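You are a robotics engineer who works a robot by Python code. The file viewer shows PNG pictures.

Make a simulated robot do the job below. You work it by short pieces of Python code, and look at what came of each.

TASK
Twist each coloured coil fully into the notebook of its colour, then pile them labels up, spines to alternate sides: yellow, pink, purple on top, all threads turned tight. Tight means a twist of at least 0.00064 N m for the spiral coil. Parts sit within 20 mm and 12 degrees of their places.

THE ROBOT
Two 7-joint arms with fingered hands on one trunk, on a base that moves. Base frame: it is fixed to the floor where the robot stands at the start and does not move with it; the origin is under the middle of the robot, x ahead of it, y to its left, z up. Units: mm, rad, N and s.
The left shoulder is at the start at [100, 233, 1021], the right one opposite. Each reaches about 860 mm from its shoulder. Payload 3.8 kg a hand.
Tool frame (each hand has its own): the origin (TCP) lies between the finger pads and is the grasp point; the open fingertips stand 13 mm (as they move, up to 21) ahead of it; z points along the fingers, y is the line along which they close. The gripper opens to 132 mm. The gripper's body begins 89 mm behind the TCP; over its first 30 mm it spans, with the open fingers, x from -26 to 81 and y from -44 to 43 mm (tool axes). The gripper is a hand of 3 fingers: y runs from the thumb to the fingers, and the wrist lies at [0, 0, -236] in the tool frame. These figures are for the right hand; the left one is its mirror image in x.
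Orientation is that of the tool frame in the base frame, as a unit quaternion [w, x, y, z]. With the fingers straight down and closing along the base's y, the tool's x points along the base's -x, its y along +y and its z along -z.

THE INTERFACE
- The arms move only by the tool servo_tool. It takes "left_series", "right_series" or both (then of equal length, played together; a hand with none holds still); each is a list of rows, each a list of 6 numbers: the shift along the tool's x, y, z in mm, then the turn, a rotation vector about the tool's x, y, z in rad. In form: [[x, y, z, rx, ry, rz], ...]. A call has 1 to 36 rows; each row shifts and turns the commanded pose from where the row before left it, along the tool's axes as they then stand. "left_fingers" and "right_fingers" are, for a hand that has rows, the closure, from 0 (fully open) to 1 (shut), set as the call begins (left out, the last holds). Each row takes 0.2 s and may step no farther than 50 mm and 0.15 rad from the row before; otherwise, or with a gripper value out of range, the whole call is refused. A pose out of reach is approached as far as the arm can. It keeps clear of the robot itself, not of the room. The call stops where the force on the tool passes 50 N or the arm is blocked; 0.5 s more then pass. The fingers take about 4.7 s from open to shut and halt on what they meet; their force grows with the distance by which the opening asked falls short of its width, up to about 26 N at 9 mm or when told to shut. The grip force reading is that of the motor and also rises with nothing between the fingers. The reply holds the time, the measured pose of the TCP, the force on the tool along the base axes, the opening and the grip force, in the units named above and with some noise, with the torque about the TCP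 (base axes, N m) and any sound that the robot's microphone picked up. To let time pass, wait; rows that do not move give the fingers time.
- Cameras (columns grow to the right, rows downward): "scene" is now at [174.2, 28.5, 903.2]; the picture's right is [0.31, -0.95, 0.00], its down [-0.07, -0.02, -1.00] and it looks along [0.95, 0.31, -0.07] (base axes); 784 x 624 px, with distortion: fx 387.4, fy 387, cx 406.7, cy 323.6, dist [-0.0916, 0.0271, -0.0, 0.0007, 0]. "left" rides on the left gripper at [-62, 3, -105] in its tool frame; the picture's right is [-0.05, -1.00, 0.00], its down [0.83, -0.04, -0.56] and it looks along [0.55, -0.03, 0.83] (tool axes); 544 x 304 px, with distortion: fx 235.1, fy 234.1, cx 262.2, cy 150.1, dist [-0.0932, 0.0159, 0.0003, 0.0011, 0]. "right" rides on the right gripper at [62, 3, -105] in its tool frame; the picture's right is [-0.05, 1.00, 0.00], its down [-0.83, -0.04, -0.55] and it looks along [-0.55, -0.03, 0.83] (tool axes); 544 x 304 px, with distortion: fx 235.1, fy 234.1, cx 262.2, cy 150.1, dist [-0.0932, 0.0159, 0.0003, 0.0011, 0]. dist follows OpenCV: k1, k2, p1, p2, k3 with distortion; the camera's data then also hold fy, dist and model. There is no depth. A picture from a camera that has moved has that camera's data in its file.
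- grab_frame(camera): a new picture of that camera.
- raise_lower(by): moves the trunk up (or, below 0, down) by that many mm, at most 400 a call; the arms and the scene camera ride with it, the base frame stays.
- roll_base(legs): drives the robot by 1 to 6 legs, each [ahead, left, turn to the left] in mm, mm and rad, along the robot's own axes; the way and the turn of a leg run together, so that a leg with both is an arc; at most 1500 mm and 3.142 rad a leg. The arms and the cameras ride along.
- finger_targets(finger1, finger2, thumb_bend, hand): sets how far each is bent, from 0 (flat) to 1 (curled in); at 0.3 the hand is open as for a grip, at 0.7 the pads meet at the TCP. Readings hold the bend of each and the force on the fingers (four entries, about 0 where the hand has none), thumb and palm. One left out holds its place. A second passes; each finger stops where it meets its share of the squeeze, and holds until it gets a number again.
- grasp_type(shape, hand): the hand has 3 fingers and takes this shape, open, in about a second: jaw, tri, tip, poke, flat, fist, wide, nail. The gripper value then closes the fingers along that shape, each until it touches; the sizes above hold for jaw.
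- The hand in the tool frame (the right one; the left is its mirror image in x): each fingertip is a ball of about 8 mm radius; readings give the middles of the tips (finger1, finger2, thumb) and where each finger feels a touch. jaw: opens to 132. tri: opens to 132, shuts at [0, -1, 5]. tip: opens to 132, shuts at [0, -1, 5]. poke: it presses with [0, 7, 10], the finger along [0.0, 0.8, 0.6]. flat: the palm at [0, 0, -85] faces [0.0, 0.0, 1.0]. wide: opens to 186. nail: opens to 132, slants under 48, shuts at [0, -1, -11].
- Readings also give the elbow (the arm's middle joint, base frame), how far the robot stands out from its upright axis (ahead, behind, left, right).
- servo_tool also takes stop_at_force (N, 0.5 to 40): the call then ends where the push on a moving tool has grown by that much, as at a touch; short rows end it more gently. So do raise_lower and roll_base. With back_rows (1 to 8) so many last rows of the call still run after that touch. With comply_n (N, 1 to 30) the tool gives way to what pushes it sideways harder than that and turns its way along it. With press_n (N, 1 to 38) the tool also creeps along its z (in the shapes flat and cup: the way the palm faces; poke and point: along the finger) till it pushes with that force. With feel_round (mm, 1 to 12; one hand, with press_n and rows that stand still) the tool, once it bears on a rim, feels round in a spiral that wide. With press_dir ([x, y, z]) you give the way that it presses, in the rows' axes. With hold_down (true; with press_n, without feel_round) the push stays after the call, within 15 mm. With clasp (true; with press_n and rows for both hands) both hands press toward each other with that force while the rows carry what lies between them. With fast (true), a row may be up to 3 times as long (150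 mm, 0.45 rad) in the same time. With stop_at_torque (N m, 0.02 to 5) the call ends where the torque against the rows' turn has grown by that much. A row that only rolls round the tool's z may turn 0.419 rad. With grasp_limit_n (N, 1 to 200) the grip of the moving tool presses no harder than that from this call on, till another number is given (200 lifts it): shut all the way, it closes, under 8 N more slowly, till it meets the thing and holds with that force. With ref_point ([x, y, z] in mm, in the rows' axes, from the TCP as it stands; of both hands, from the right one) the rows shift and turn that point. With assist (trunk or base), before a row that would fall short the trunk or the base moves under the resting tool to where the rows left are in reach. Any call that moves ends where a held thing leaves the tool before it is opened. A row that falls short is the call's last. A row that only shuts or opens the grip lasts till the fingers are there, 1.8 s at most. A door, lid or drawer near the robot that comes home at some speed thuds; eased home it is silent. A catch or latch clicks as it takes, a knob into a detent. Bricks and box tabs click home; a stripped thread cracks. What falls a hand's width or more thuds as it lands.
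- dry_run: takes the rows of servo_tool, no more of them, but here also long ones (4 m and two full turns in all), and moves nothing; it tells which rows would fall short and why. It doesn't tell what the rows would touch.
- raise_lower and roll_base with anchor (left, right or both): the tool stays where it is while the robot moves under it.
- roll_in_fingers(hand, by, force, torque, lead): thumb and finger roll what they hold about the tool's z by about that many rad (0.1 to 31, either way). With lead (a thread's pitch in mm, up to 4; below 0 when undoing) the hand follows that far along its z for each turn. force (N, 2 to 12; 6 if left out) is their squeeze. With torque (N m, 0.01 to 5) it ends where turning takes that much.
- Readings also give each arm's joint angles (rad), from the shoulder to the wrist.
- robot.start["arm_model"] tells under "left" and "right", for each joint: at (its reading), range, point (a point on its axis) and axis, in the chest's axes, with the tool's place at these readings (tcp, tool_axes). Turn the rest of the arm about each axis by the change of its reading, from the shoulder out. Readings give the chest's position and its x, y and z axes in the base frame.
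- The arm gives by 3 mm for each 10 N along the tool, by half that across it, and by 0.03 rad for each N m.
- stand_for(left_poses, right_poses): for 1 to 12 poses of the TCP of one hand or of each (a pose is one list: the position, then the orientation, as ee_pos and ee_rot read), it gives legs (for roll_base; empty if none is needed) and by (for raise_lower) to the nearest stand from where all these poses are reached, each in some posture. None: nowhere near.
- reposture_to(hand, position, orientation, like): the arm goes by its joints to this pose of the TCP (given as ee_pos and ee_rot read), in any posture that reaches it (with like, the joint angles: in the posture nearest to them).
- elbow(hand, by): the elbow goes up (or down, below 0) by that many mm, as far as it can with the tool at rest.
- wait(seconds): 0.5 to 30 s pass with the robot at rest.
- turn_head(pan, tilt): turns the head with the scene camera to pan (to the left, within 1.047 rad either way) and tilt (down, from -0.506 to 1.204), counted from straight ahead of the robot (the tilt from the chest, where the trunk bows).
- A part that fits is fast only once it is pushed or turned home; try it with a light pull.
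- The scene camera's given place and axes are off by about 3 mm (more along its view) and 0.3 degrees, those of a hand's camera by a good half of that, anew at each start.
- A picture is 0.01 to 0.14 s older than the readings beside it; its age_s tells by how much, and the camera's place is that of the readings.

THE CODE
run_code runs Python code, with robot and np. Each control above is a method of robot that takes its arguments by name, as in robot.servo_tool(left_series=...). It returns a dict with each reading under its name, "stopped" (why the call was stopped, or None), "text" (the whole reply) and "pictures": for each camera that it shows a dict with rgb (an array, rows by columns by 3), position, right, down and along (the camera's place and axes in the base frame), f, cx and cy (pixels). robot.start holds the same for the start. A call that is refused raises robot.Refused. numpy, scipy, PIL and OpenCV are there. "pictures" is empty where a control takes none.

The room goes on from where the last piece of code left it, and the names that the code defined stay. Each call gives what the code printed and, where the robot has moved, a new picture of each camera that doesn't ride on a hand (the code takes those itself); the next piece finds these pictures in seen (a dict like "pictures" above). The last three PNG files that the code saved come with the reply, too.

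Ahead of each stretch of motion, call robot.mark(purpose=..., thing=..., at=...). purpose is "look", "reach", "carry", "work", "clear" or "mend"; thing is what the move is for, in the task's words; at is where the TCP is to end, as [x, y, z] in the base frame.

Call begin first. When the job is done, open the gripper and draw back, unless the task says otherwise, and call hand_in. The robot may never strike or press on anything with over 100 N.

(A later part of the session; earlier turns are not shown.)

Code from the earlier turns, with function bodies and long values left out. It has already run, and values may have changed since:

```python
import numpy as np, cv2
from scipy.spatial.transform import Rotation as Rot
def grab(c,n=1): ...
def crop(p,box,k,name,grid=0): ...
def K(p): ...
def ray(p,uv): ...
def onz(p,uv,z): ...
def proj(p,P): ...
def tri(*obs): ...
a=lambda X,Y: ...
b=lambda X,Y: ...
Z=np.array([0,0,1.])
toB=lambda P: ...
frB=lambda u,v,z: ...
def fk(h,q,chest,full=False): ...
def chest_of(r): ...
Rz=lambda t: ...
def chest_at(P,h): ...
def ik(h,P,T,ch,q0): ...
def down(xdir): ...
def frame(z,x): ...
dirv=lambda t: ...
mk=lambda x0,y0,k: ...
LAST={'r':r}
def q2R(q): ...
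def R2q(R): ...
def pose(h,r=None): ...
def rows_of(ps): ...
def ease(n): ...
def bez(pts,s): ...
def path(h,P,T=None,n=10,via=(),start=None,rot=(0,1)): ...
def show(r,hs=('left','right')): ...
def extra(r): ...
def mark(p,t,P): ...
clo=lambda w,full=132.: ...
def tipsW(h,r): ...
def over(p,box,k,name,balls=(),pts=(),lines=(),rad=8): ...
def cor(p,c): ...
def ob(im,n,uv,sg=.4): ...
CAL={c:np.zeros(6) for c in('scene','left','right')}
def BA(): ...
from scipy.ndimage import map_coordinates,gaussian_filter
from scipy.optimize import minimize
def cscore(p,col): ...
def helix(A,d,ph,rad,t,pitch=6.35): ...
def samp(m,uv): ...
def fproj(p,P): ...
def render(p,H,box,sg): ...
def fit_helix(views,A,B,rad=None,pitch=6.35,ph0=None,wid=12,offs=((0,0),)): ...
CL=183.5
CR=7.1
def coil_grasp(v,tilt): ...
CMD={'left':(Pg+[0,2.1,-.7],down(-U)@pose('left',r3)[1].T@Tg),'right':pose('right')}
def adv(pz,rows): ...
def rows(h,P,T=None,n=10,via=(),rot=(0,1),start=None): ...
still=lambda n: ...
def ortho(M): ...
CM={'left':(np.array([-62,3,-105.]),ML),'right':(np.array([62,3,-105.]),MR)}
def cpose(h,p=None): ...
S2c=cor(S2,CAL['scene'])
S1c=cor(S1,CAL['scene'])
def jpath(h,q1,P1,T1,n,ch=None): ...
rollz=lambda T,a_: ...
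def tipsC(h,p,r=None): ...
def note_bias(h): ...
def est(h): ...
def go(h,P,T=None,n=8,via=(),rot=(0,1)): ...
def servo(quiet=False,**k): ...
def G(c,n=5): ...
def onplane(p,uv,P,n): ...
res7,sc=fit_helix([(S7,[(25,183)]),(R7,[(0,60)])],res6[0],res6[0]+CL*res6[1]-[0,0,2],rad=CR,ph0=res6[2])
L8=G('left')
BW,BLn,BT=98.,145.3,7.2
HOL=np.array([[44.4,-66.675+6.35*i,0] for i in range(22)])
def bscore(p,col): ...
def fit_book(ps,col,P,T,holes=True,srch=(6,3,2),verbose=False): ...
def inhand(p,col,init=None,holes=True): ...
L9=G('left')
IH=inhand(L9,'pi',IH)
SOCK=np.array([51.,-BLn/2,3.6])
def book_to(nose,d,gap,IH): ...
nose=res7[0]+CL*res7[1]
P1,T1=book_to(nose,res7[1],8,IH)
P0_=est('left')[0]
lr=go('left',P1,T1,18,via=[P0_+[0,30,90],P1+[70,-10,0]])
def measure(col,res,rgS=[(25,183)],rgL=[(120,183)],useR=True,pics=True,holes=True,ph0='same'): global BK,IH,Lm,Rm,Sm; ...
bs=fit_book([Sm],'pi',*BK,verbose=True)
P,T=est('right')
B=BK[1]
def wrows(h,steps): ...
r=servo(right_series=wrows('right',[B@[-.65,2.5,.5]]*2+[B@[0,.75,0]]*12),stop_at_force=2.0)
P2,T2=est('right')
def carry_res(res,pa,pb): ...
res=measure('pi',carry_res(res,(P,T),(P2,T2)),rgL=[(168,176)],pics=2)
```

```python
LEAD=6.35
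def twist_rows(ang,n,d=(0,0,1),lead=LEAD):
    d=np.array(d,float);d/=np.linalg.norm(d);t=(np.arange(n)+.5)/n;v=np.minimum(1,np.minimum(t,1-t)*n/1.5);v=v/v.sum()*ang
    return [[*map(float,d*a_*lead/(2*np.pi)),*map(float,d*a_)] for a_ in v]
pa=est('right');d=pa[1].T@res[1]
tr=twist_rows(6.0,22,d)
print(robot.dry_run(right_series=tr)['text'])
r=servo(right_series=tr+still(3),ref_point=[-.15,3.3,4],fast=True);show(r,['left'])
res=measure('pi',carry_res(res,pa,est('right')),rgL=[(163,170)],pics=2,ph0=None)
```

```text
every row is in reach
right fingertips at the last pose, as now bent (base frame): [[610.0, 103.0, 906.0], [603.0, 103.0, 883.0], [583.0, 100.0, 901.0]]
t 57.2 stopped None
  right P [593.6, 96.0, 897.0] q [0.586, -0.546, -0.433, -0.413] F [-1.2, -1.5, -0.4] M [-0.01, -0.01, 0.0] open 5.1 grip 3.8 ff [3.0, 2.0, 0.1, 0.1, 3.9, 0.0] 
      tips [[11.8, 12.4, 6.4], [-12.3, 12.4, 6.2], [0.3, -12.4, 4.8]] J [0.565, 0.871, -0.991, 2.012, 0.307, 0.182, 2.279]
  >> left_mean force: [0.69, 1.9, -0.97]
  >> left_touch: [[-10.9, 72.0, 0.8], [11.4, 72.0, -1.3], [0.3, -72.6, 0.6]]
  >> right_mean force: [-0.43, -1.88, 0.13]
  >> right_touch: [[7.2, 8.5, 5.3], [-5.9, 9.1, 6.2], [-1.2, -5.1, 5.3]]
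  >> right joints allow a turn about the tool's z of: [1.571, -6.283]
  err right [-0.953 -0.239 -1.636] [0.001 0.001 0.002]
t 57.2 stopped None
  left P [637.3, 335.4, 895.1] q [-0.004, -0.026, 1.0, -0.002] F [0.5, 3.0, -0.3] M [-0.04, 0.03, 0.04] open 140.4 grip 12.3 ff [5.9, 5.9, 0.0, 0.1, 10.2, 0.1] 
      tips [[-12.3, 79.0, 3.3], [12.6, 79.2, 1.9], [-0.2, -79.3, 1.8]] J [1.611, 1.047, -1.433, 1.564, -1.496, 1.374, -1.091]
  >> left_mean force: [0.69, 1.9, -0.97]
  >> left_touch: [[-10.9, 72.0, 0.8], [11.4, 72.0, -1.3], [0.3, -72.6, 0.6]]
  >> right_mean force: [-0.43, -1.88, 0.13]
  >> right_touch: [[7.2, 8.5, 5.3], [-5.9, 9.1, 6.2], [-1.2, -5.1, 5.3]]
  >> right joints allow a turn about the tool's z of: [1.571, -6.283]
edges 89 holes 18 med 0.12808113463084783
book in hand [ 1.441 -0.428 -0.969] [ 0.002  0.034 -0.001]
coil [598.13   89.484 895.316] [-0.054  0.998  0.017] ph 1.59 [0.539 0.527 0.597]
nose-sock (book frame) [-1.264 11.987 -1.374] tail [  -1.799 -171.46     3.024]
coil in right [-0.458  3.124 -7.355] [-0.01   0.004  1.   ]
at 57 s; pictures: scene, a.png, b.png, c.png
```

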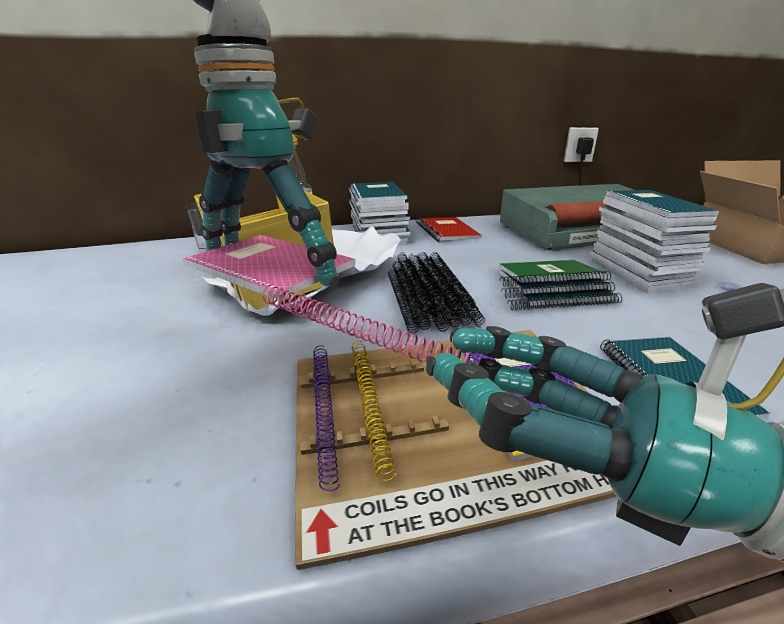

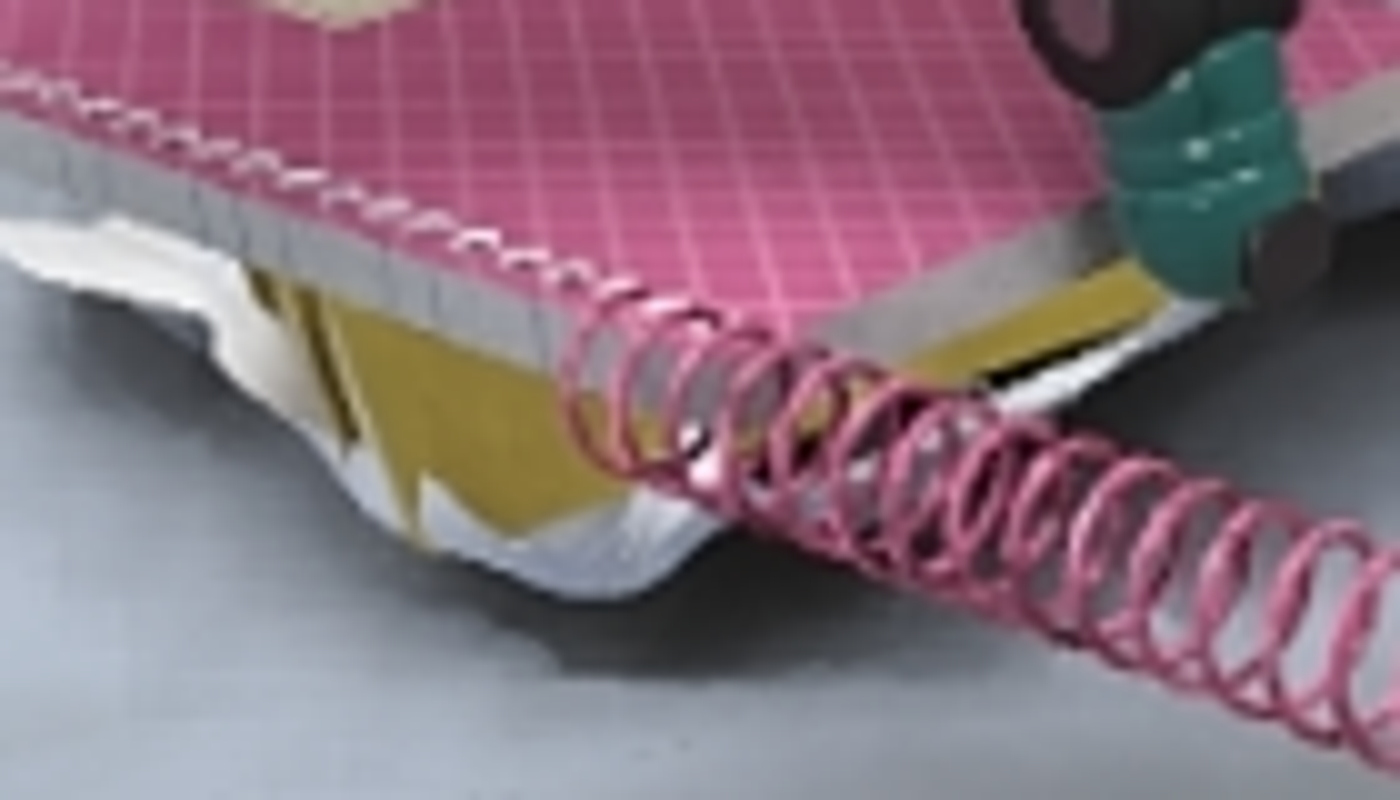

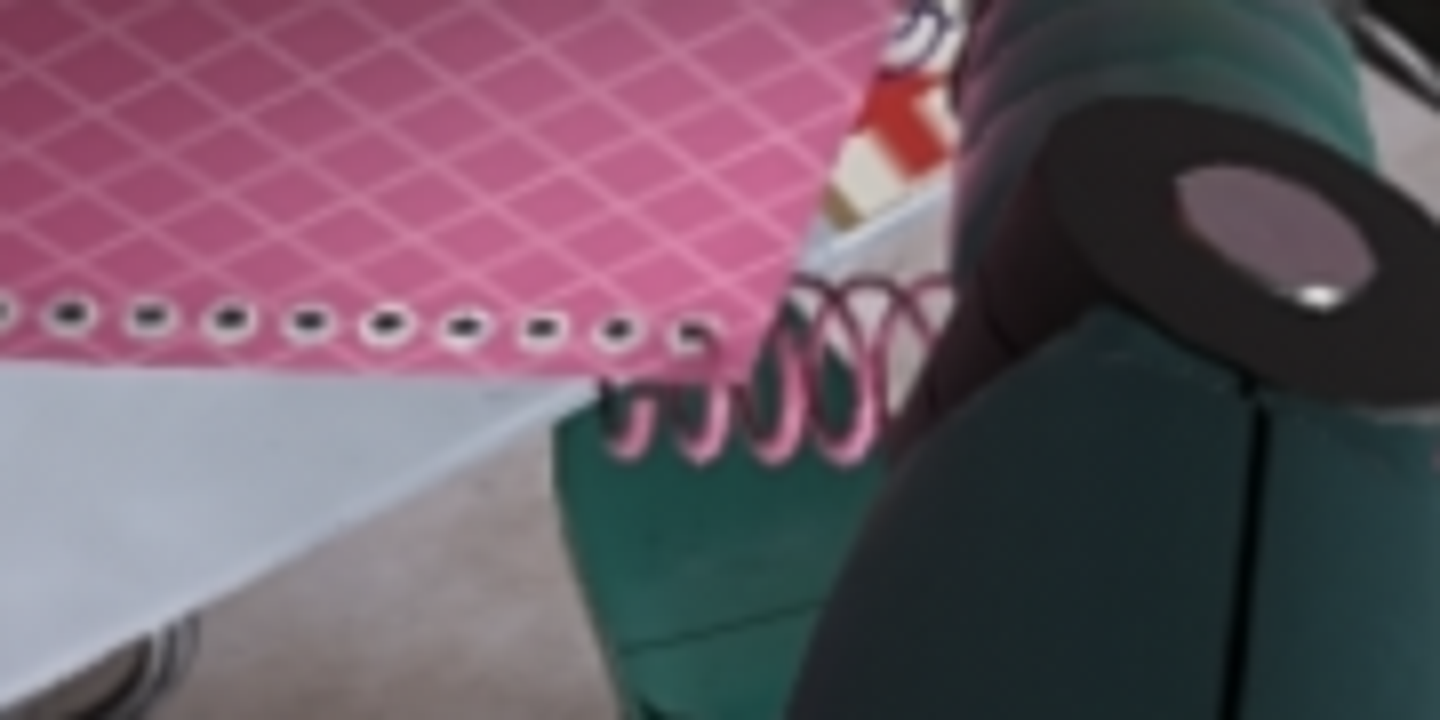

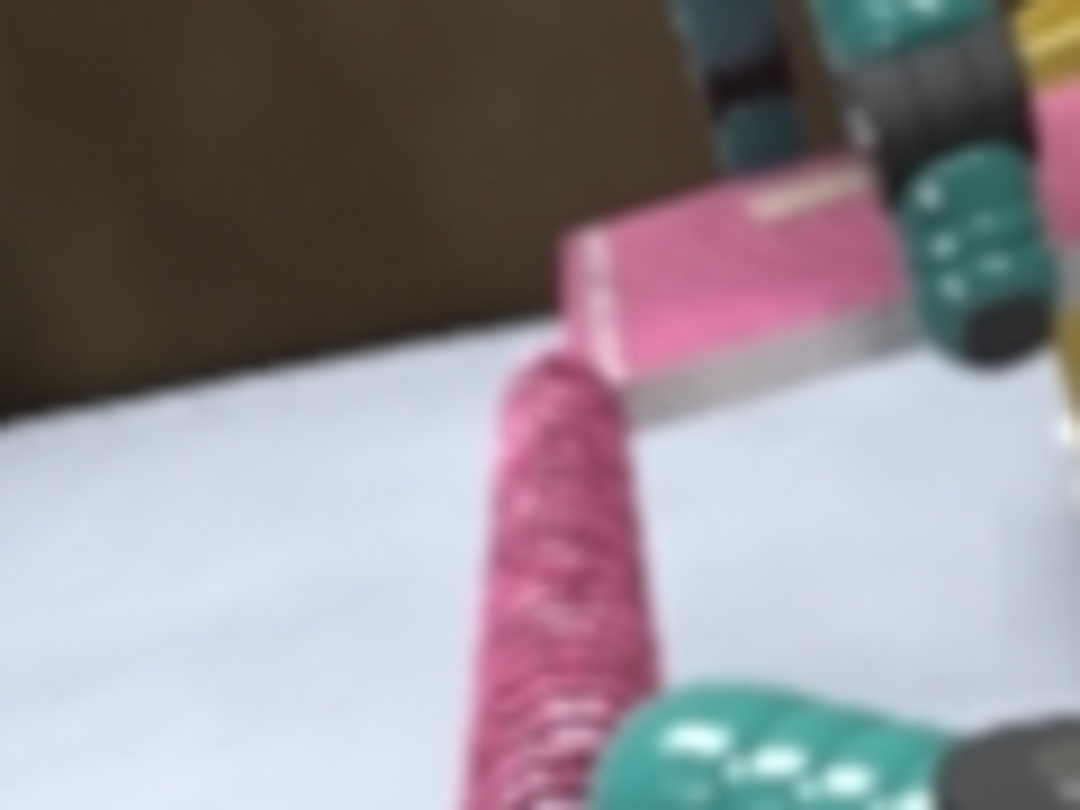

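```python
HOL[:,0]=43.8;CL=184.
def adv(pz,rows,ref=None):
    P,T=pz;ref=np.zeros(3) if ref is None else np.array(ref,float);P=P+T@ref
    for w in rows: P=P+T@np.array(w[:3]);T=T@Rot.from_rotvec(w[3:]).as_matrix()
    return P-T@ref,T
ref=np.array([-.15,3.3,4]);CMD['right']=(CMD['right'][0]+pa[1]@ref-CMD['right'][1]@ref,CMD['right'][1])
def _servo(quiet=False,**k):
    r=robot.servo_tool(**k);LAST['r']=r
    hs=[h for h in('left','right') if h+'_series' in k]
    for h in hs:
        CMD[h]=adv(CMD[h],k[h+'_series'],k.get('ref_point'))
        if r['stopped'] or any(x in k for x in('press_n','comply_n')): CMD[h]=pose(h)
    if not quiet or r['stopped']: show(r,hs)
    else:
        for l in extra(r):
            if not any(w in l for w in('_touch','mean force','joints allow')): print('  >>',l)
    return r
for p in(L8,L9,Lm): inhand(p,'pi',IH)
mark('work','pink coil',est('right')[0])
r=servo(right_series=still(4),right_fingers=clo(20))
res=measure('pi',res,rgL=[(163,170)],pics=1)
```

```text
edges 89 holes 22 med 0.16754717936807093
book in hand [ 1.633 -0.739 -2.136] [-0.005  0.001  0.002]
edges 91 holes 22 med 0.17210568709581853
book in hand [ 1.606 -0.726 -1.744] [-0.004 -0.014  0.003]
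edges 89 holes 22 med 0.16285795361613165
book in hand [ 1.437 -0.406 -0.916] [ 0.002  0.033 -0.001]
t 59.0 stopped None
  right P [594.9, 96.5, 897.8] q [0.586, -0.546, -0.434, -0.413] F [-0.3, 0.6, 0.5] M [-0.01, -0.01, 0.01] open 17.5 grip 0.1 ff [0.0, 0.1, 0.1, 0.0, 0.0, 0.1] 
      tips [[11.8, 19.3, 5.7], [-12.0, 17.5, 6.1], [0.3, -19.2, 5.2]] J [0.569, 0.869, -0.991, 2.009, 0.307, 0.183, 2.281]
  >> left_mean force: [0.31, 0.54, -0.73]
  >> left_touch: [[-10.9, 72.2, -0.3], [11.4, 71.8, -0.4], [0.4, -72.5, -0.1]]
  >> right_mean force: [-0.11, -0.51, 0.12]
  >> right joints allow a turn about the tool's z of: [1.571, -6.283]
edges 89 holes 22 med 0.1658513294947941
book in hand [ 1.618 -0.733 -0.826] [-0.     0.03   0.001]
coil [596.702  89.386 896.533] [-0.057  0.998 -0.002] ph 2.67 [0.661 0.51  0.591]
nose-sock (book frame) [ 0.138 12.609  0.282] tail [  -1.322 -171.385    0.341]
coil in right [ 1.227  1.535 -7.311] [-0.028  0.009  1.   ]
at 59 s; pictures: scene, a.png, b.png, c.png
```

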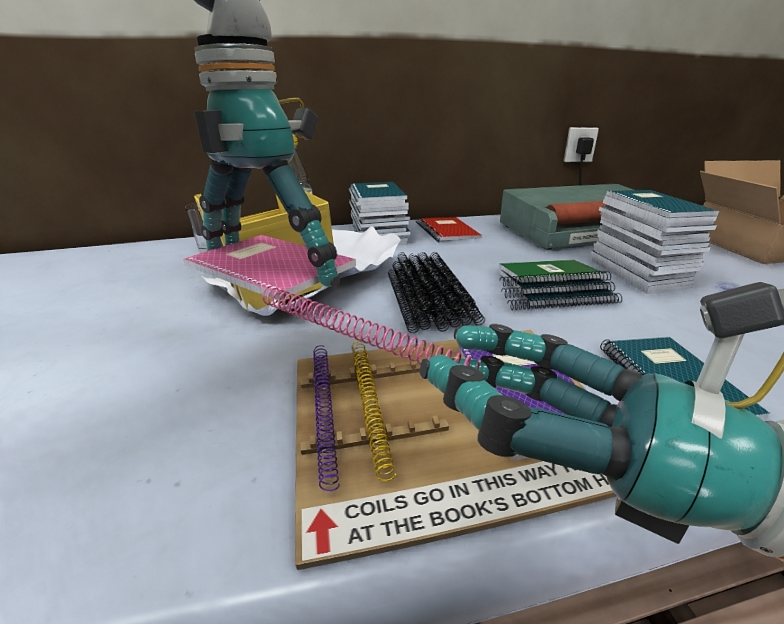

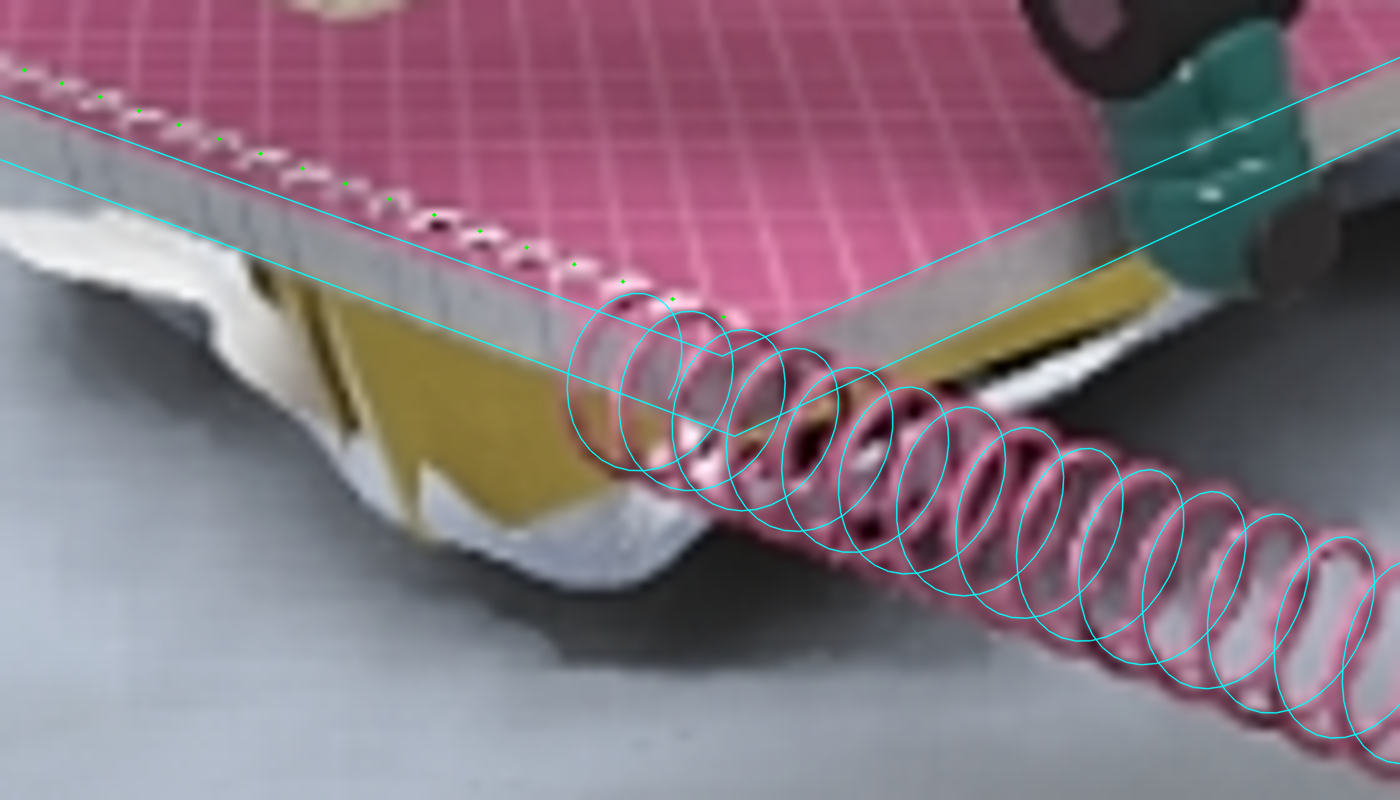

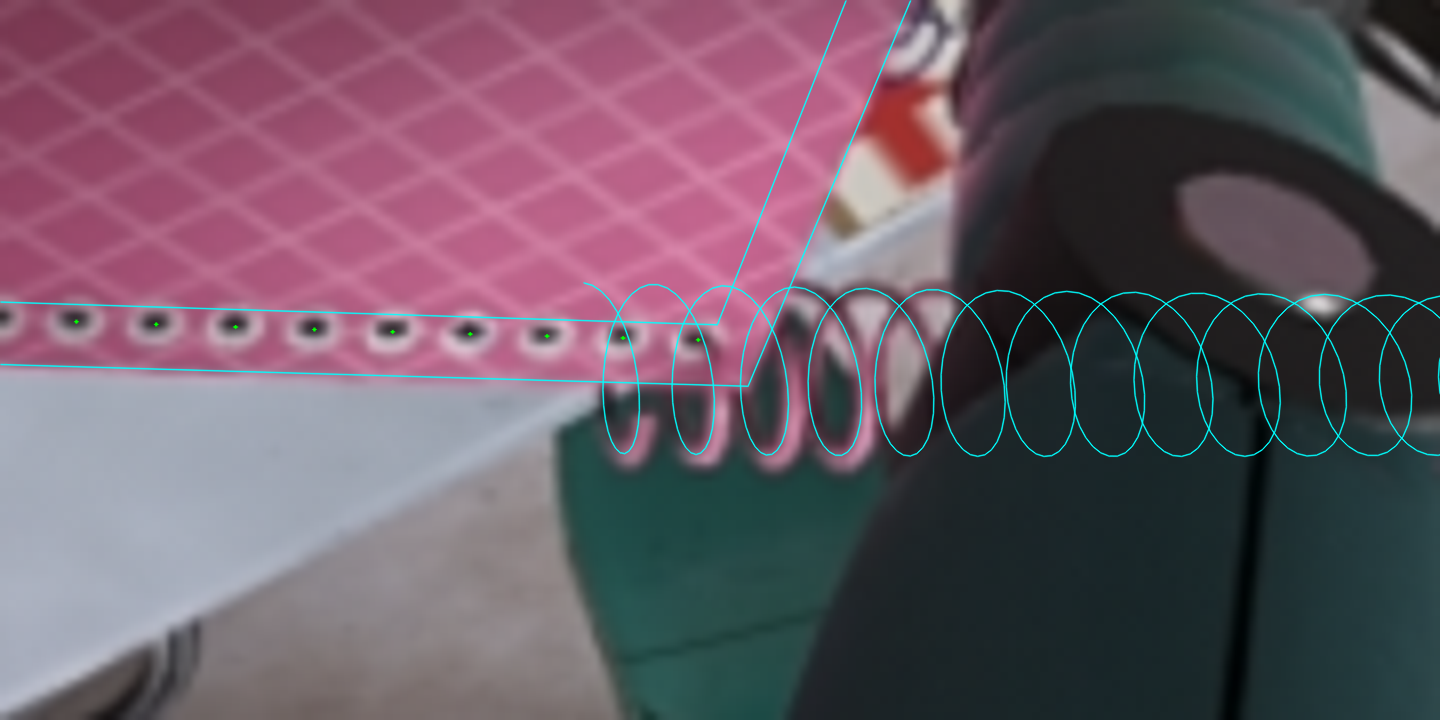

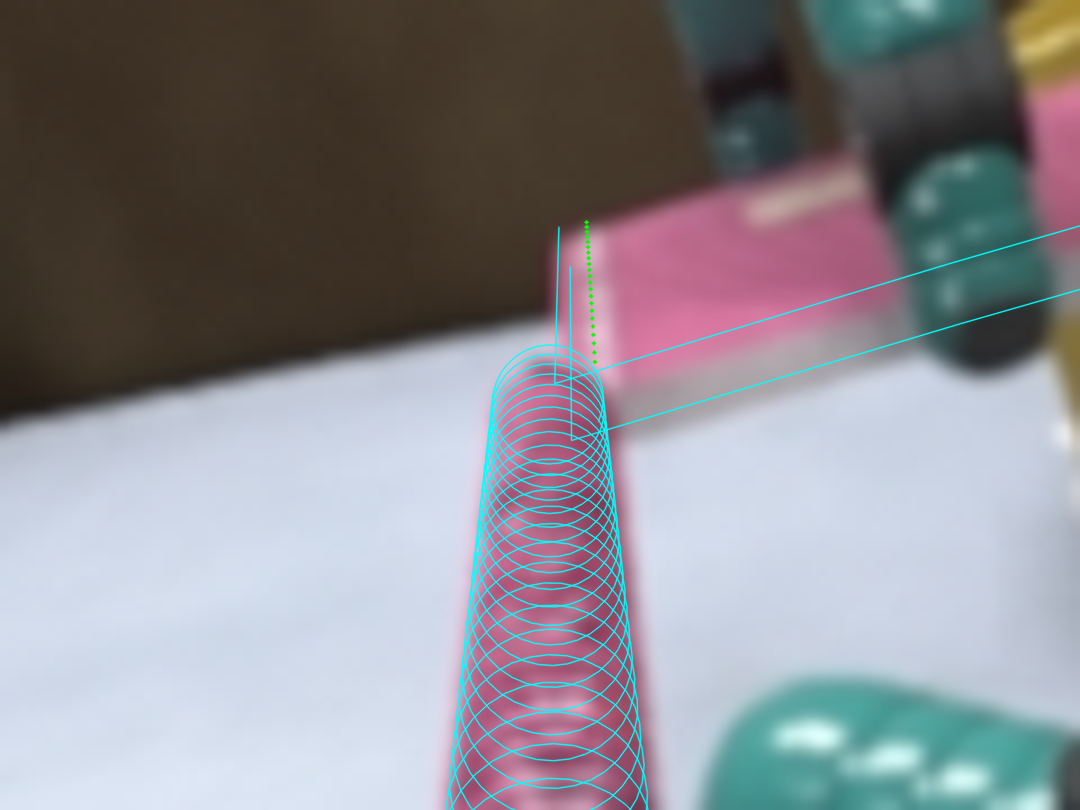

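```python
CL=183.6;res=(res[0]-1.5*res[1],res[1],1.17,CR,6.35)
def toolcam(h,raw):
    p=dict(raw.get('raw',raw));p['position']=CM[h][0];p['right'],p['down'],p['along']=CM[h][1].T;return cor(p,CAL[h])
def thelix(A,d,ph,t):
    e1=np.array([1.,0,0])-d*d[0];e1/=np.linalg.norm(e1);e2=np.cross(d,e1);an=ph+2*np.pi*t/6.35
    return A+np.outer(t,d)+7.2*(np.outer(np.cos(an),e1)+np.outer(np.sin(an),e2))
def tail_fit(raw,d,z0=-8.8,xy0=(0,0),name=None):
    p=toolcam('right',raw);t=np.arange(0,70,.07);I0=np.log(p['rgb'].astype(float)+20);I0=I0-gaussian_filter(I0,(4,4,0));xy=np.array(xy0,float)
    for it in range(2):
        M=np.zeros(I0.shape[:2],np.uint8);uv,z=fproj(p,np.r_[xy,z0]+np.outer(np.arange(0,22),d))
        for q,zz in zip(uv,z): cv2.circle(M,(int(q[0]),int(q[1])),int((13 if it==0 else 10.5)*p['f']/zz),1,-1)
        ys,xs=np.nonzero(M);box=(xs.min()-8,ys.min()-8,xs.max()+9,ys.max()+9);M=M[box[1]:box[3],box[0]:box[2]]>0
        I=I0[box[1]:box[3],box[0]:box[2]][M];Q,_=np.linalg.qr(I-I.mean(0))
        def f(x):
            J=render(p,thelix(np.r_[x[:2],z0],d,x[2],t),box,1.1);v=(J-gaussian_filter(J,4))[M];v-=v.mean();return -np.linalg.norm(Q.T@v)/np.linalg.norm(v)
        if it==0: c=[x for _,x in sorted((f(x),x) for x in [(xy[0]+i,xy[1]+j,ph) for i in np.arange(-3,3.1,.75) for j in(-3,-1.5,0,1.5,3) for ph in np.arange(0,6.2,1.05)])[:4]]
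        else: c=[best.x]
        best=min((minimize(f,np.array(x0),method='Nelder-Mead',options=dict(initial_simplex=np.vstack([x0,np.array(x0)+np.eye(3)*.5]),xatol=.02,fatol=1e-4)) for x0 in c),key=lambda o:o.fun);xy=best.x[:2]
    if name: over(p,(215,95,315,170),10,name,lines=[thelix(np.r_[xy,z0],d,best.x[2],t[:300:2])])
    return xy,float(best.x[2]%(2*np.pi)),round(float(-best.fun),2)
DC=ortho(BK[1])[:,1];print(DC,res[1]);DC=(DC+res[1]);DC/=np.linalg.norm(DC)
P,T=est('right');xy,ph,sc=tail_fit(grab('right',4),T.T@DC,name='a.png');print(xy,ph,sc)
def back_rows(ang,n,xy,dz=0,align=True):
    P,T=est('right');P1=P+T@np.r_[xy,dz];w=np.cross(T[:,2],DC) if align else np.zeros(3)
    t=(np.arange(n)+.5)/n;v=np.minimum(1,np.minimum(t,1-t)*n/1.5);s_=np.r_[0,np.cumsum(v)/v.sum()]
    return rows_of([(P+(P1-P)*min(1,3*k/n),Rot.from_rotvec(w*min(1,2*k/n)).as_matrix()@T@Rz(-ang*x)) for k,x in enumerate(s_)])
for i in range(3):
    r=servo(True,right_series=back_rows(1.57,6,xy if i==0 else np.zeros(2),align=i==0),fast=True)
    P,T=est('right');print(r['right_joint angles'],tail_fit(grab('right',4),T.T@DC,name='bbc'[i]+'.png'),T.T@DC,r['right_finger forces'],r['right joints allow a turn about the tool\'s z of'])
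IH=inhand(G('left'),'pi',IH)
```

```text
[-0.049  0.999 -0.002] [-0.056  0.998 -0.002]
[-2.134  1.365] 0.9327833984985723 0.89
[0.473, 0.808, -0.86, 2.014, -0.52, 0.166, 1.487] (array([-0.111,  0.795]), 2.3658254630197906, 0.87) [ 0.004 -0.004  1.   ] [0.0, 0.0, 0.0, 0.0, 0.0, 0.1] [3.142, -5.236]
[0.333, 0.663, -0.656, 2.007, -1.197, 0.335, 0.494] (array([-1.723,  0.204]), 4.0423251433344545, 0.81) [0.001 0.003 1.   ] [0.1, 0.1, 0.1, 0.1, 0.0, 0.0] [4.712, -3.665]
[0.234, 0.508, -0.494, 2.004, -1.428, 0.525, -0.941] (array([-1.013, -0.753]), 5.205823924195036, 0.83) [-0.005  0.001  1.   ] [0.0, 0.0, 0.0, 0.0, 0.0, 0.1] [6.283, -2.094]
edges 89 holes 22 med 0.1821428472570119
book in hand [ 1.625 -0.734 -0.82 ] [0.    0.03  0.001]
at 64 s; pictures: scene, a.png, b.png, c.png
```

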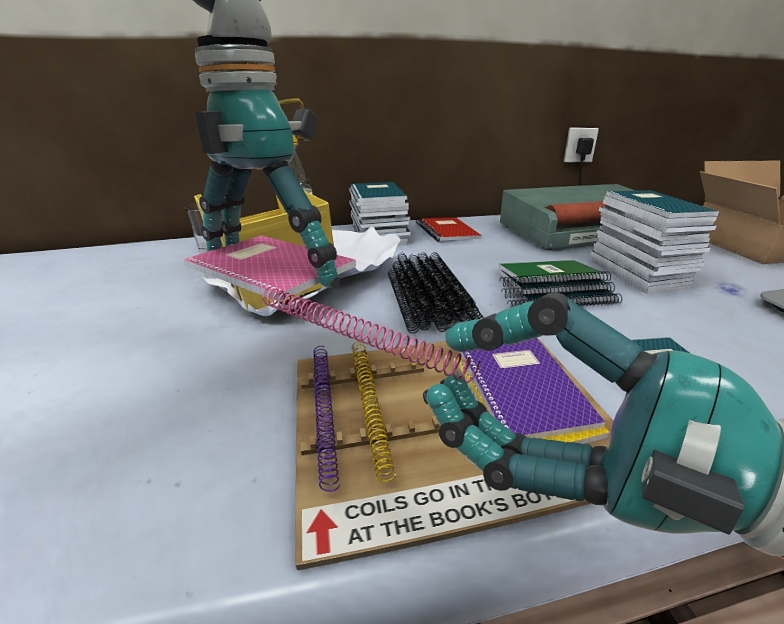

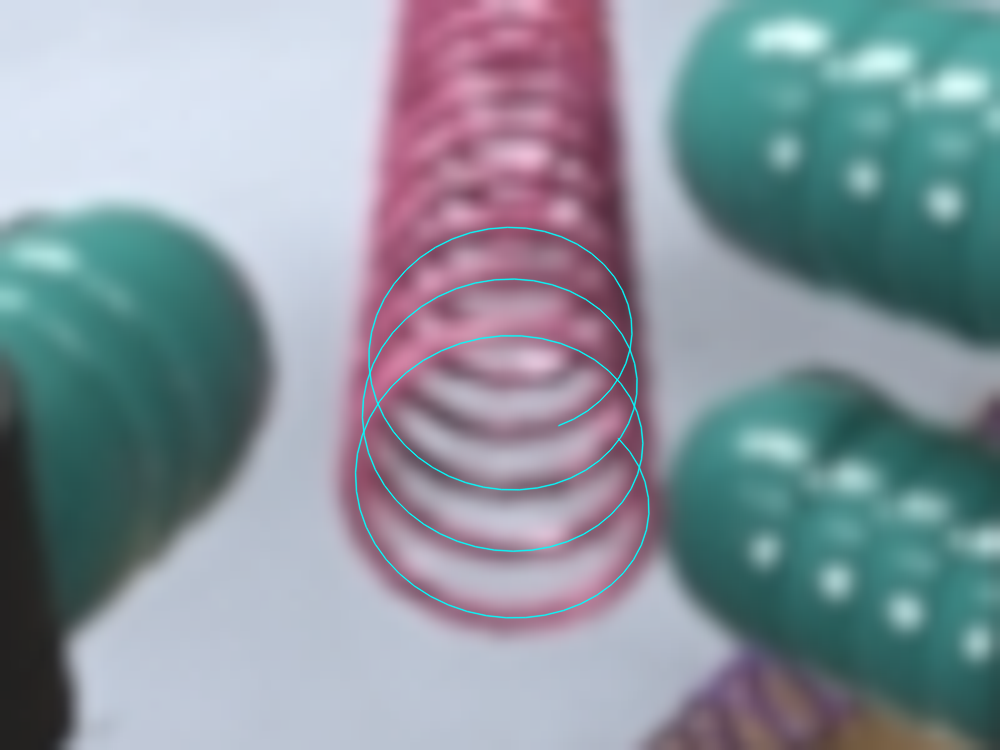

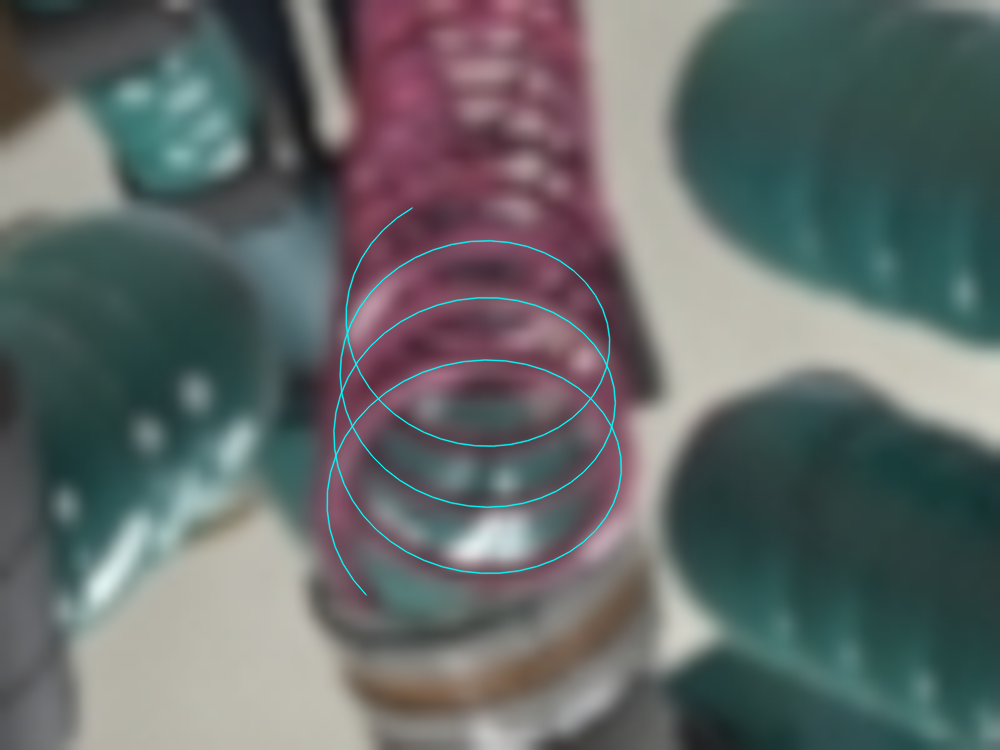

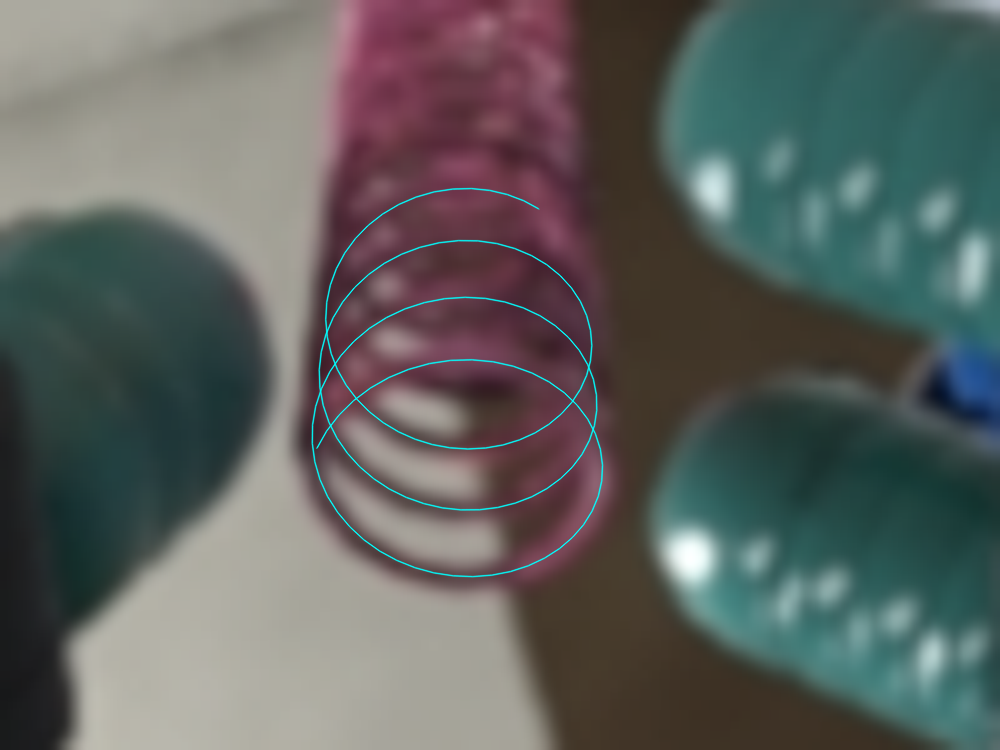

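```python
C0=np.array([-.7,.05])
r=servo(True,right_series=back_rows(1.4,6,np.array([-1.01,-.75])-C0,align=False),fast=True)
P,T=est('right');print(r['right_joint angles'],tail_fit(grab('right',4),T.T@DC),r['right joints allow a turn about the tool\'s z of'])
r=servo(right_series=still(4),right_fingers=1.0,grasp_limit_n=2.5)
print(tail_fit(grab('right',4),T.T@DC,name='a.png'))
IH=inhand(G('left'),'pi',IH)
```

```text
[0.202, 0.44, -0.433, 2.004, -1.491, 0.609, -2.316] (array([-0.03 ,  0.004]), 0.7177313071790108, 0.88) [6.283, -0.698]
t 67.3 stopped None
  right P [595.5, 96.7, 895.0] q [0.609, -0.592, -0.389, -0.356] F [-0.6, 0.2, 0.3] M [-0.03, -0.01, -0.03] open 5.1 grip 2.5 ff [1.3, 1.5, 0.1, 0.1, 3.4, 0.1] 
      tips [[12.4, 11.6, 4.4], [-12.1, 12.6, 6.1], [0.0, -12.1, 5.1]] J [0.202, 0.44, -0.433, 2.004, -1.491, 0.609, -2.316]
  >> left_mean force: [0.4, -0.15, -0.92]
  >> left_touch: [[-12.1, 72.3, 0.7], [11.7, 72.1, 0.3], [0.6, -72.4, 0.4]]
  >> right_mean force: [-0.48, -0.2, -0.08]
  >> right_touch: [[6.2, 7.4, 5.3], [-7.1, 8.4, 4.6], [0.4, -4.7, 3.9]]
  >> right joints allow a turn about the tool's z of: [6.283, -0.698]
(array([-0.792,  2.813]), 0.8255284389584928, 0.77)
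edges 88 holes 22 med 0.16397066165364285
book in hand [ 1.524 -0.395 -0.591] [-0.001  0.001 -0.002]
at 67 s; pictures: scene, a.png
```

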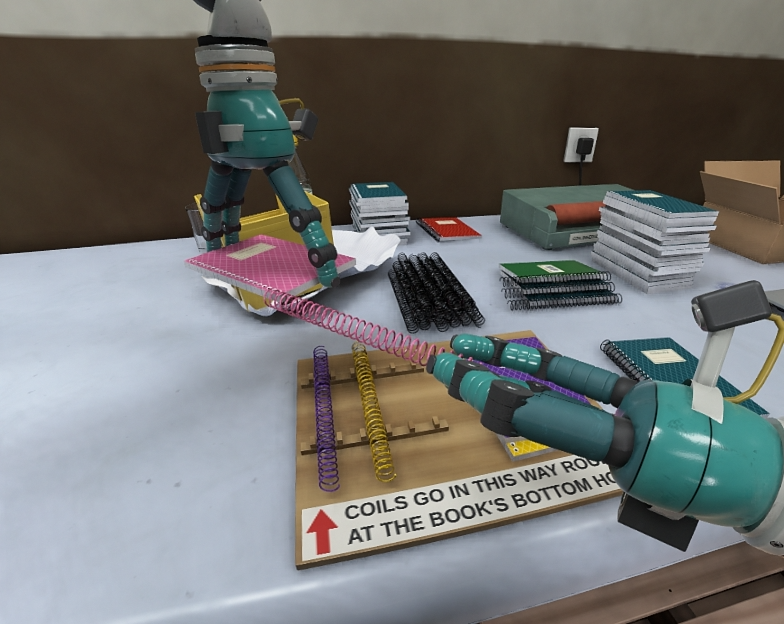

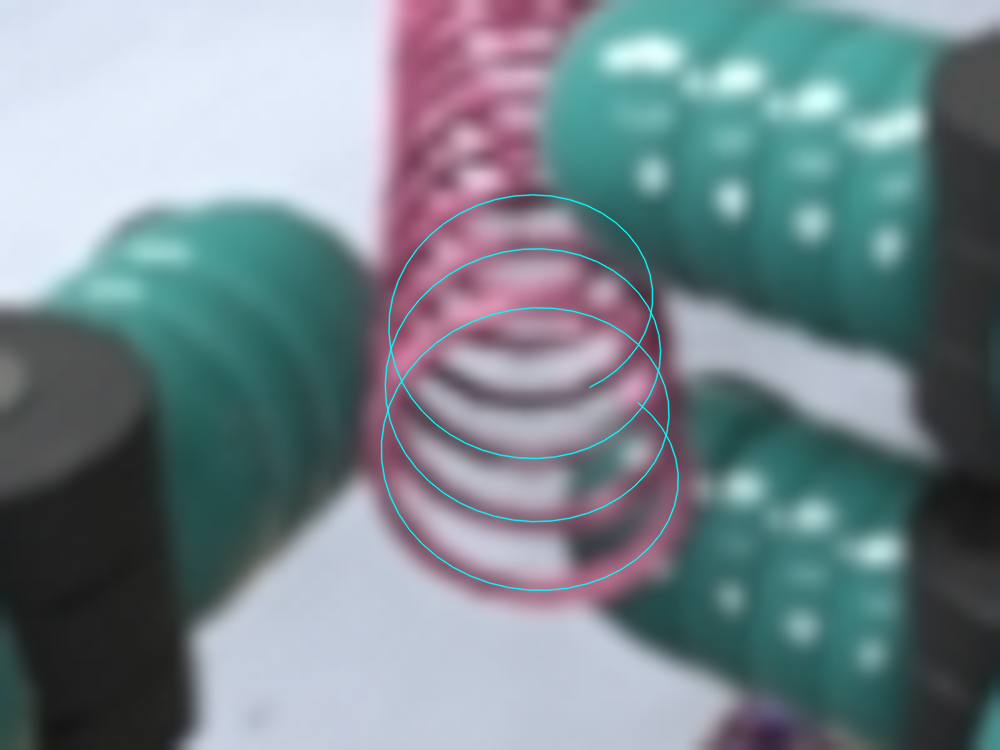

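```python
print(r['right_bend'])
tr=twist_rows(2*np.pi,18);tr[0][1]-=2.3;tr[0][0]+=.5
r=servo(right_series=tr+still(2),ref_point=[0,2.8,4],fast=True);show(r,['left'])
print(tail_fit(grab('right',4),np.array([0,0,1.]),xy0=(0,2)))
IH=inhand(G('left'),'pi',IH)
r=servo(True,right_series=still(2),right_fingers=clo(20))
print(tail_fit(grab('right',4),np.array([0,0,1.]),xy0=(0,2),name='a.png'),r['right_opening'],r['clock'])
IH=inhand(G('left'),'pi',IH);TURN=6.0+2*np.pi
```

```text
[0.67, 0.67, 0.69]
t 71.4 stopped None
  right P [592.9, 103.0, 896.8] q [0.609, -0.593, -0.388, -0.355] F [-0.2, -0.7, -1.0] M [-0.03, -0.01, -0.01] open 5.1 grip 2.3 ff [1.3, 1.8, 0.0, 0.1, 3.3, 0.0] 
      tips [[12.4, 11.6, 4.4], [-12.1, 12.6, 6.1], [0.0, -12.1, 5.1]] J [0.562, 0.846, -0.969, 2.021, 0.08, 0.119, 2.681]
  >> left_mean force: [-0.12, -0.26, -0.39]
  >> left_touch: [[-10.6, 72.4, 0.4], [12.3, 72.0, 0.0], [-1.1, -73.0, 0.1]]
  >> right_mean force: [0.01, 0.07, 0.03]
  >> right_touch: [[6.5, 6.8, 5.4], [-7.2, 7.4, 6.4], [-0.3, -4.9, 5.2]]
  >> right joints allow a turn about the tool's z of: [1.396, -6.283]
t 71.4 stopped None
  left P [637.3, 335.0, 895.1] q [-0.004, -0.025, 1.0, -0.001] F [-0.8, -0.8, -1.2] M [-0.01, 0.04, 0.04] open 139.0 grip 12.6 ff [5.3, 5.0, 0.0, 0.1, 10.1, 0.1] 
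      tips [[-12.1, 79.7, 3.6], [11.4, 79.6, 3.8], [0.1, -79.8, 2.2]] J [1.607, 1.044, -1.435, 1.562, -1.497, 1.372, -1.091]
  >> left_mean force: [-0.12, -0.26, -0.39]
  >> left_touch: [[-10.6, 72.4, 0.4], [12.3, 72.0, 0.0], [-1.1, -73.0, 0.1]]
  >> right_mean force: [0.01, 0.07, 0.03]
  >> right_touch: [[6.5, 6.8, 5.4], [-7.2, 7.4, 6.4], [-0.3, -4.9, 5.2]]
  >> right joints allow a turn about the tool's z of: [1.396, -6.283]
(array([-0.737,  2.961]), 0.8729988583688133, 0.75)
edges 89 holes 22 med 0.17104862215245475
book in hand [ 1.617 -0.59  -0.646] [ 0.003  0.018 -0.   ]
(array([-0.82 ,  2.488]), 0.8070705444172102, 0.89) 19.8 72.8
edges 89 holes 22 med 0.16618342533720318
book in hand [ 1.613 -0.097 -0.746] [0.001 0.026 0.001]
at 73 s; pictures: scene, a.png
```

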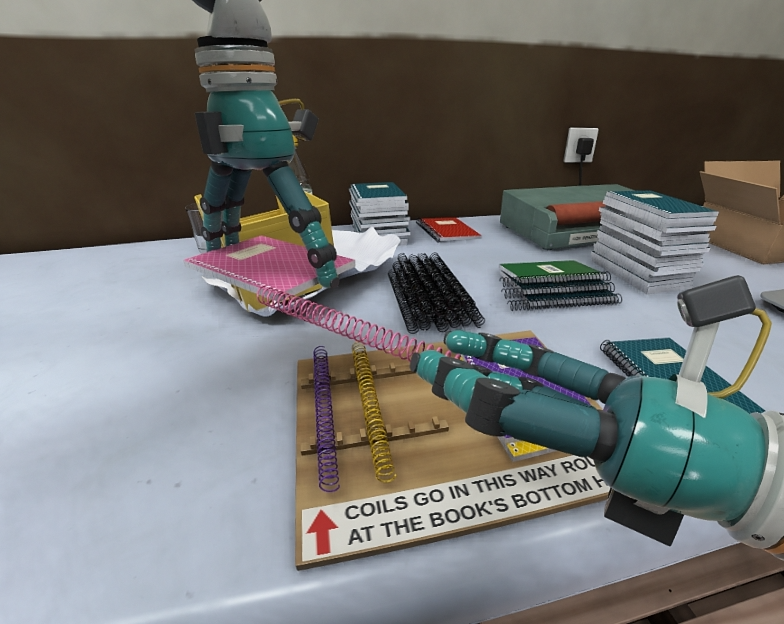

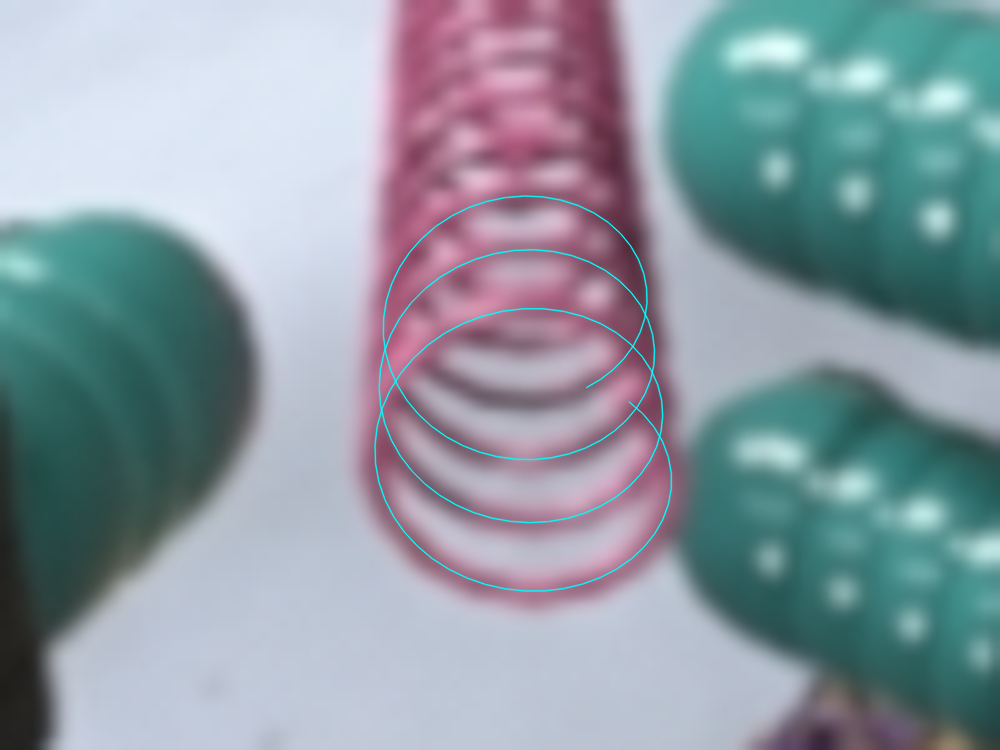

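```python
REF=[0,2.8,4];CG=np.array([-.75,2.85]);EZ=np.array([0,0,1.])
def inhand_q(col):
    global IH
    p=G('left',2);P,T=p['est']['left'];Pb_,Tb_=fit_book([p],col,P+T@IH[0],T@IH[1],False);IH=(T.T@(Pb_-P),T.T@Tb_);return IH
def wind_back(ang=2*np.pi):
    return servo(True,right_series=still(1)+twist_rows(-ang,max(4,int(np.ceil(ang/.44+1.5))),lead=0),ref_point=REF,right_fingers=clo(19),fast=True)
def strokes(col,n,z0=-8.8,grip=2.5,ang=2*np.pi):
    global TURN
    for i in range(n):
        P,T=est('right');mark('work',NAME[col]+' coil',P+T[:,2]*LEAD)
        r=wind_back(ang)
        if r['stopped']: return False
        xy,ph,sc=tail_fit(grab('right',3),EZ,z0,xy0=CG);e=xy-CG
        if np.linalg.norm(e)>3 or sc<.55: print('off centre',xy,ph,sc);return False
        c=np.clip(e*.7,-1.2,1.2) if np.linalg.norm(e)>.4 else np.zeros(2)
        r=servo(True,right_series=[[float(c[0]),float(c[1]),0,0,0,0]]+still(2),right_fingers=1.0,grasp_limit_n=grip);ff=r['right_finger forces']
        r=servo(True,right_series=twist_rows(ang,max(4,int(np.ceil(ang/.4+1.5)))),ref_point=REF,fast=True);TURN+=ang
        xy2,ph2,_=tail_fit(grab('right',2),EZ,z0,xy0=CG);inhand_q(col)
        print('turns %.2f t %.0f'%(TURN/2/np.pi,r['clock']),'e',e.round(1),'ph %.2f %.2f'%(ph,ph2),'ff',ff[0],ff[1],ff[4],'F',r['right_wrist_force'],'book',IH[0].round(1),Rot.from_matrix(IH[1]).as_rotvec(),'Lopen',r['left_opening'],'q',r['right_joint angles'][4:])
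        if r['stopped'] or IH[0][2]>ZMAX or abs((ph2-ph+np.pi)%(2*np.pi)-np.pi)>1.2: return False
    return True
NAME={'pi':'pink','pu':'purple','ye':'yellow'};ZMAX=1.5
print(inhand_q('pi'))
strokes('pi',5)
crop(grab('left',3),(60,20,460,260),4,'a.png')
```

```text
(array([ 1.609, -0.703, -0.789]), array([[ 1.   , -0.002,  0.025],
       [ 0.002,  1.   ,  0.012],
       [-0.026, -0.012,  1.   ]]))
turns 2.95 t 82 e [ 0.4 -0.6] ph 0.91 0.75 ff 2.0 1.7 3.7 F [0.4, -1.5, 0.4] book [ 1.6 -0.8 -1.4] [-0.015  0.032  0.003] Lopen 142.9 q [0.131, 0.108, 2.623]
turns 3.95 t 92 e [ 0.8 -0.2] ph 0.99 0.81 ff 2.0 0.9 2.7 F [-0.2, -0.8, 0.6] book [ 1.6 -0.8 -1.3] [-0.012  0.026  0.   ] Lopen 142.0 q [0.086, 0.091, 2.672]
turns 4.95 t 102 e [-1.2  1.1] ph 0.95 1.00 ff 1.4 1.4 2.7 F [-0.9, -0.4, 0.1] book [ 1.6 -0.7 -1.3] [-0.008  0.012  0.001] Lopen 142.7 q [0.251, 0.096, 2.508]
turns 5.95 t 112 e [-0.5 -0.6] ph 0.98 0.85 ff 1.2 1.0 2.0 F [0.0, -0.7, -0.6] book [ 1.6 -0.9 -1. ] [-0.014  0.04   0.002] Lopen 140.7 q [0.136, 0.084, 2.618]
turns 6.95 t 122 e [ 0.5 -0.5] ph 1.31 1.37 ff 1.3 1.2 2.4 F [0.2, 0.5, 0.9] book [ 1.6 -0.7 -1.2] [-0.01   0.033  0.001] Lopen 142.2 q [0.124, 0.066, 2.627]
at 122 s; pictures: scene, a.png
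```

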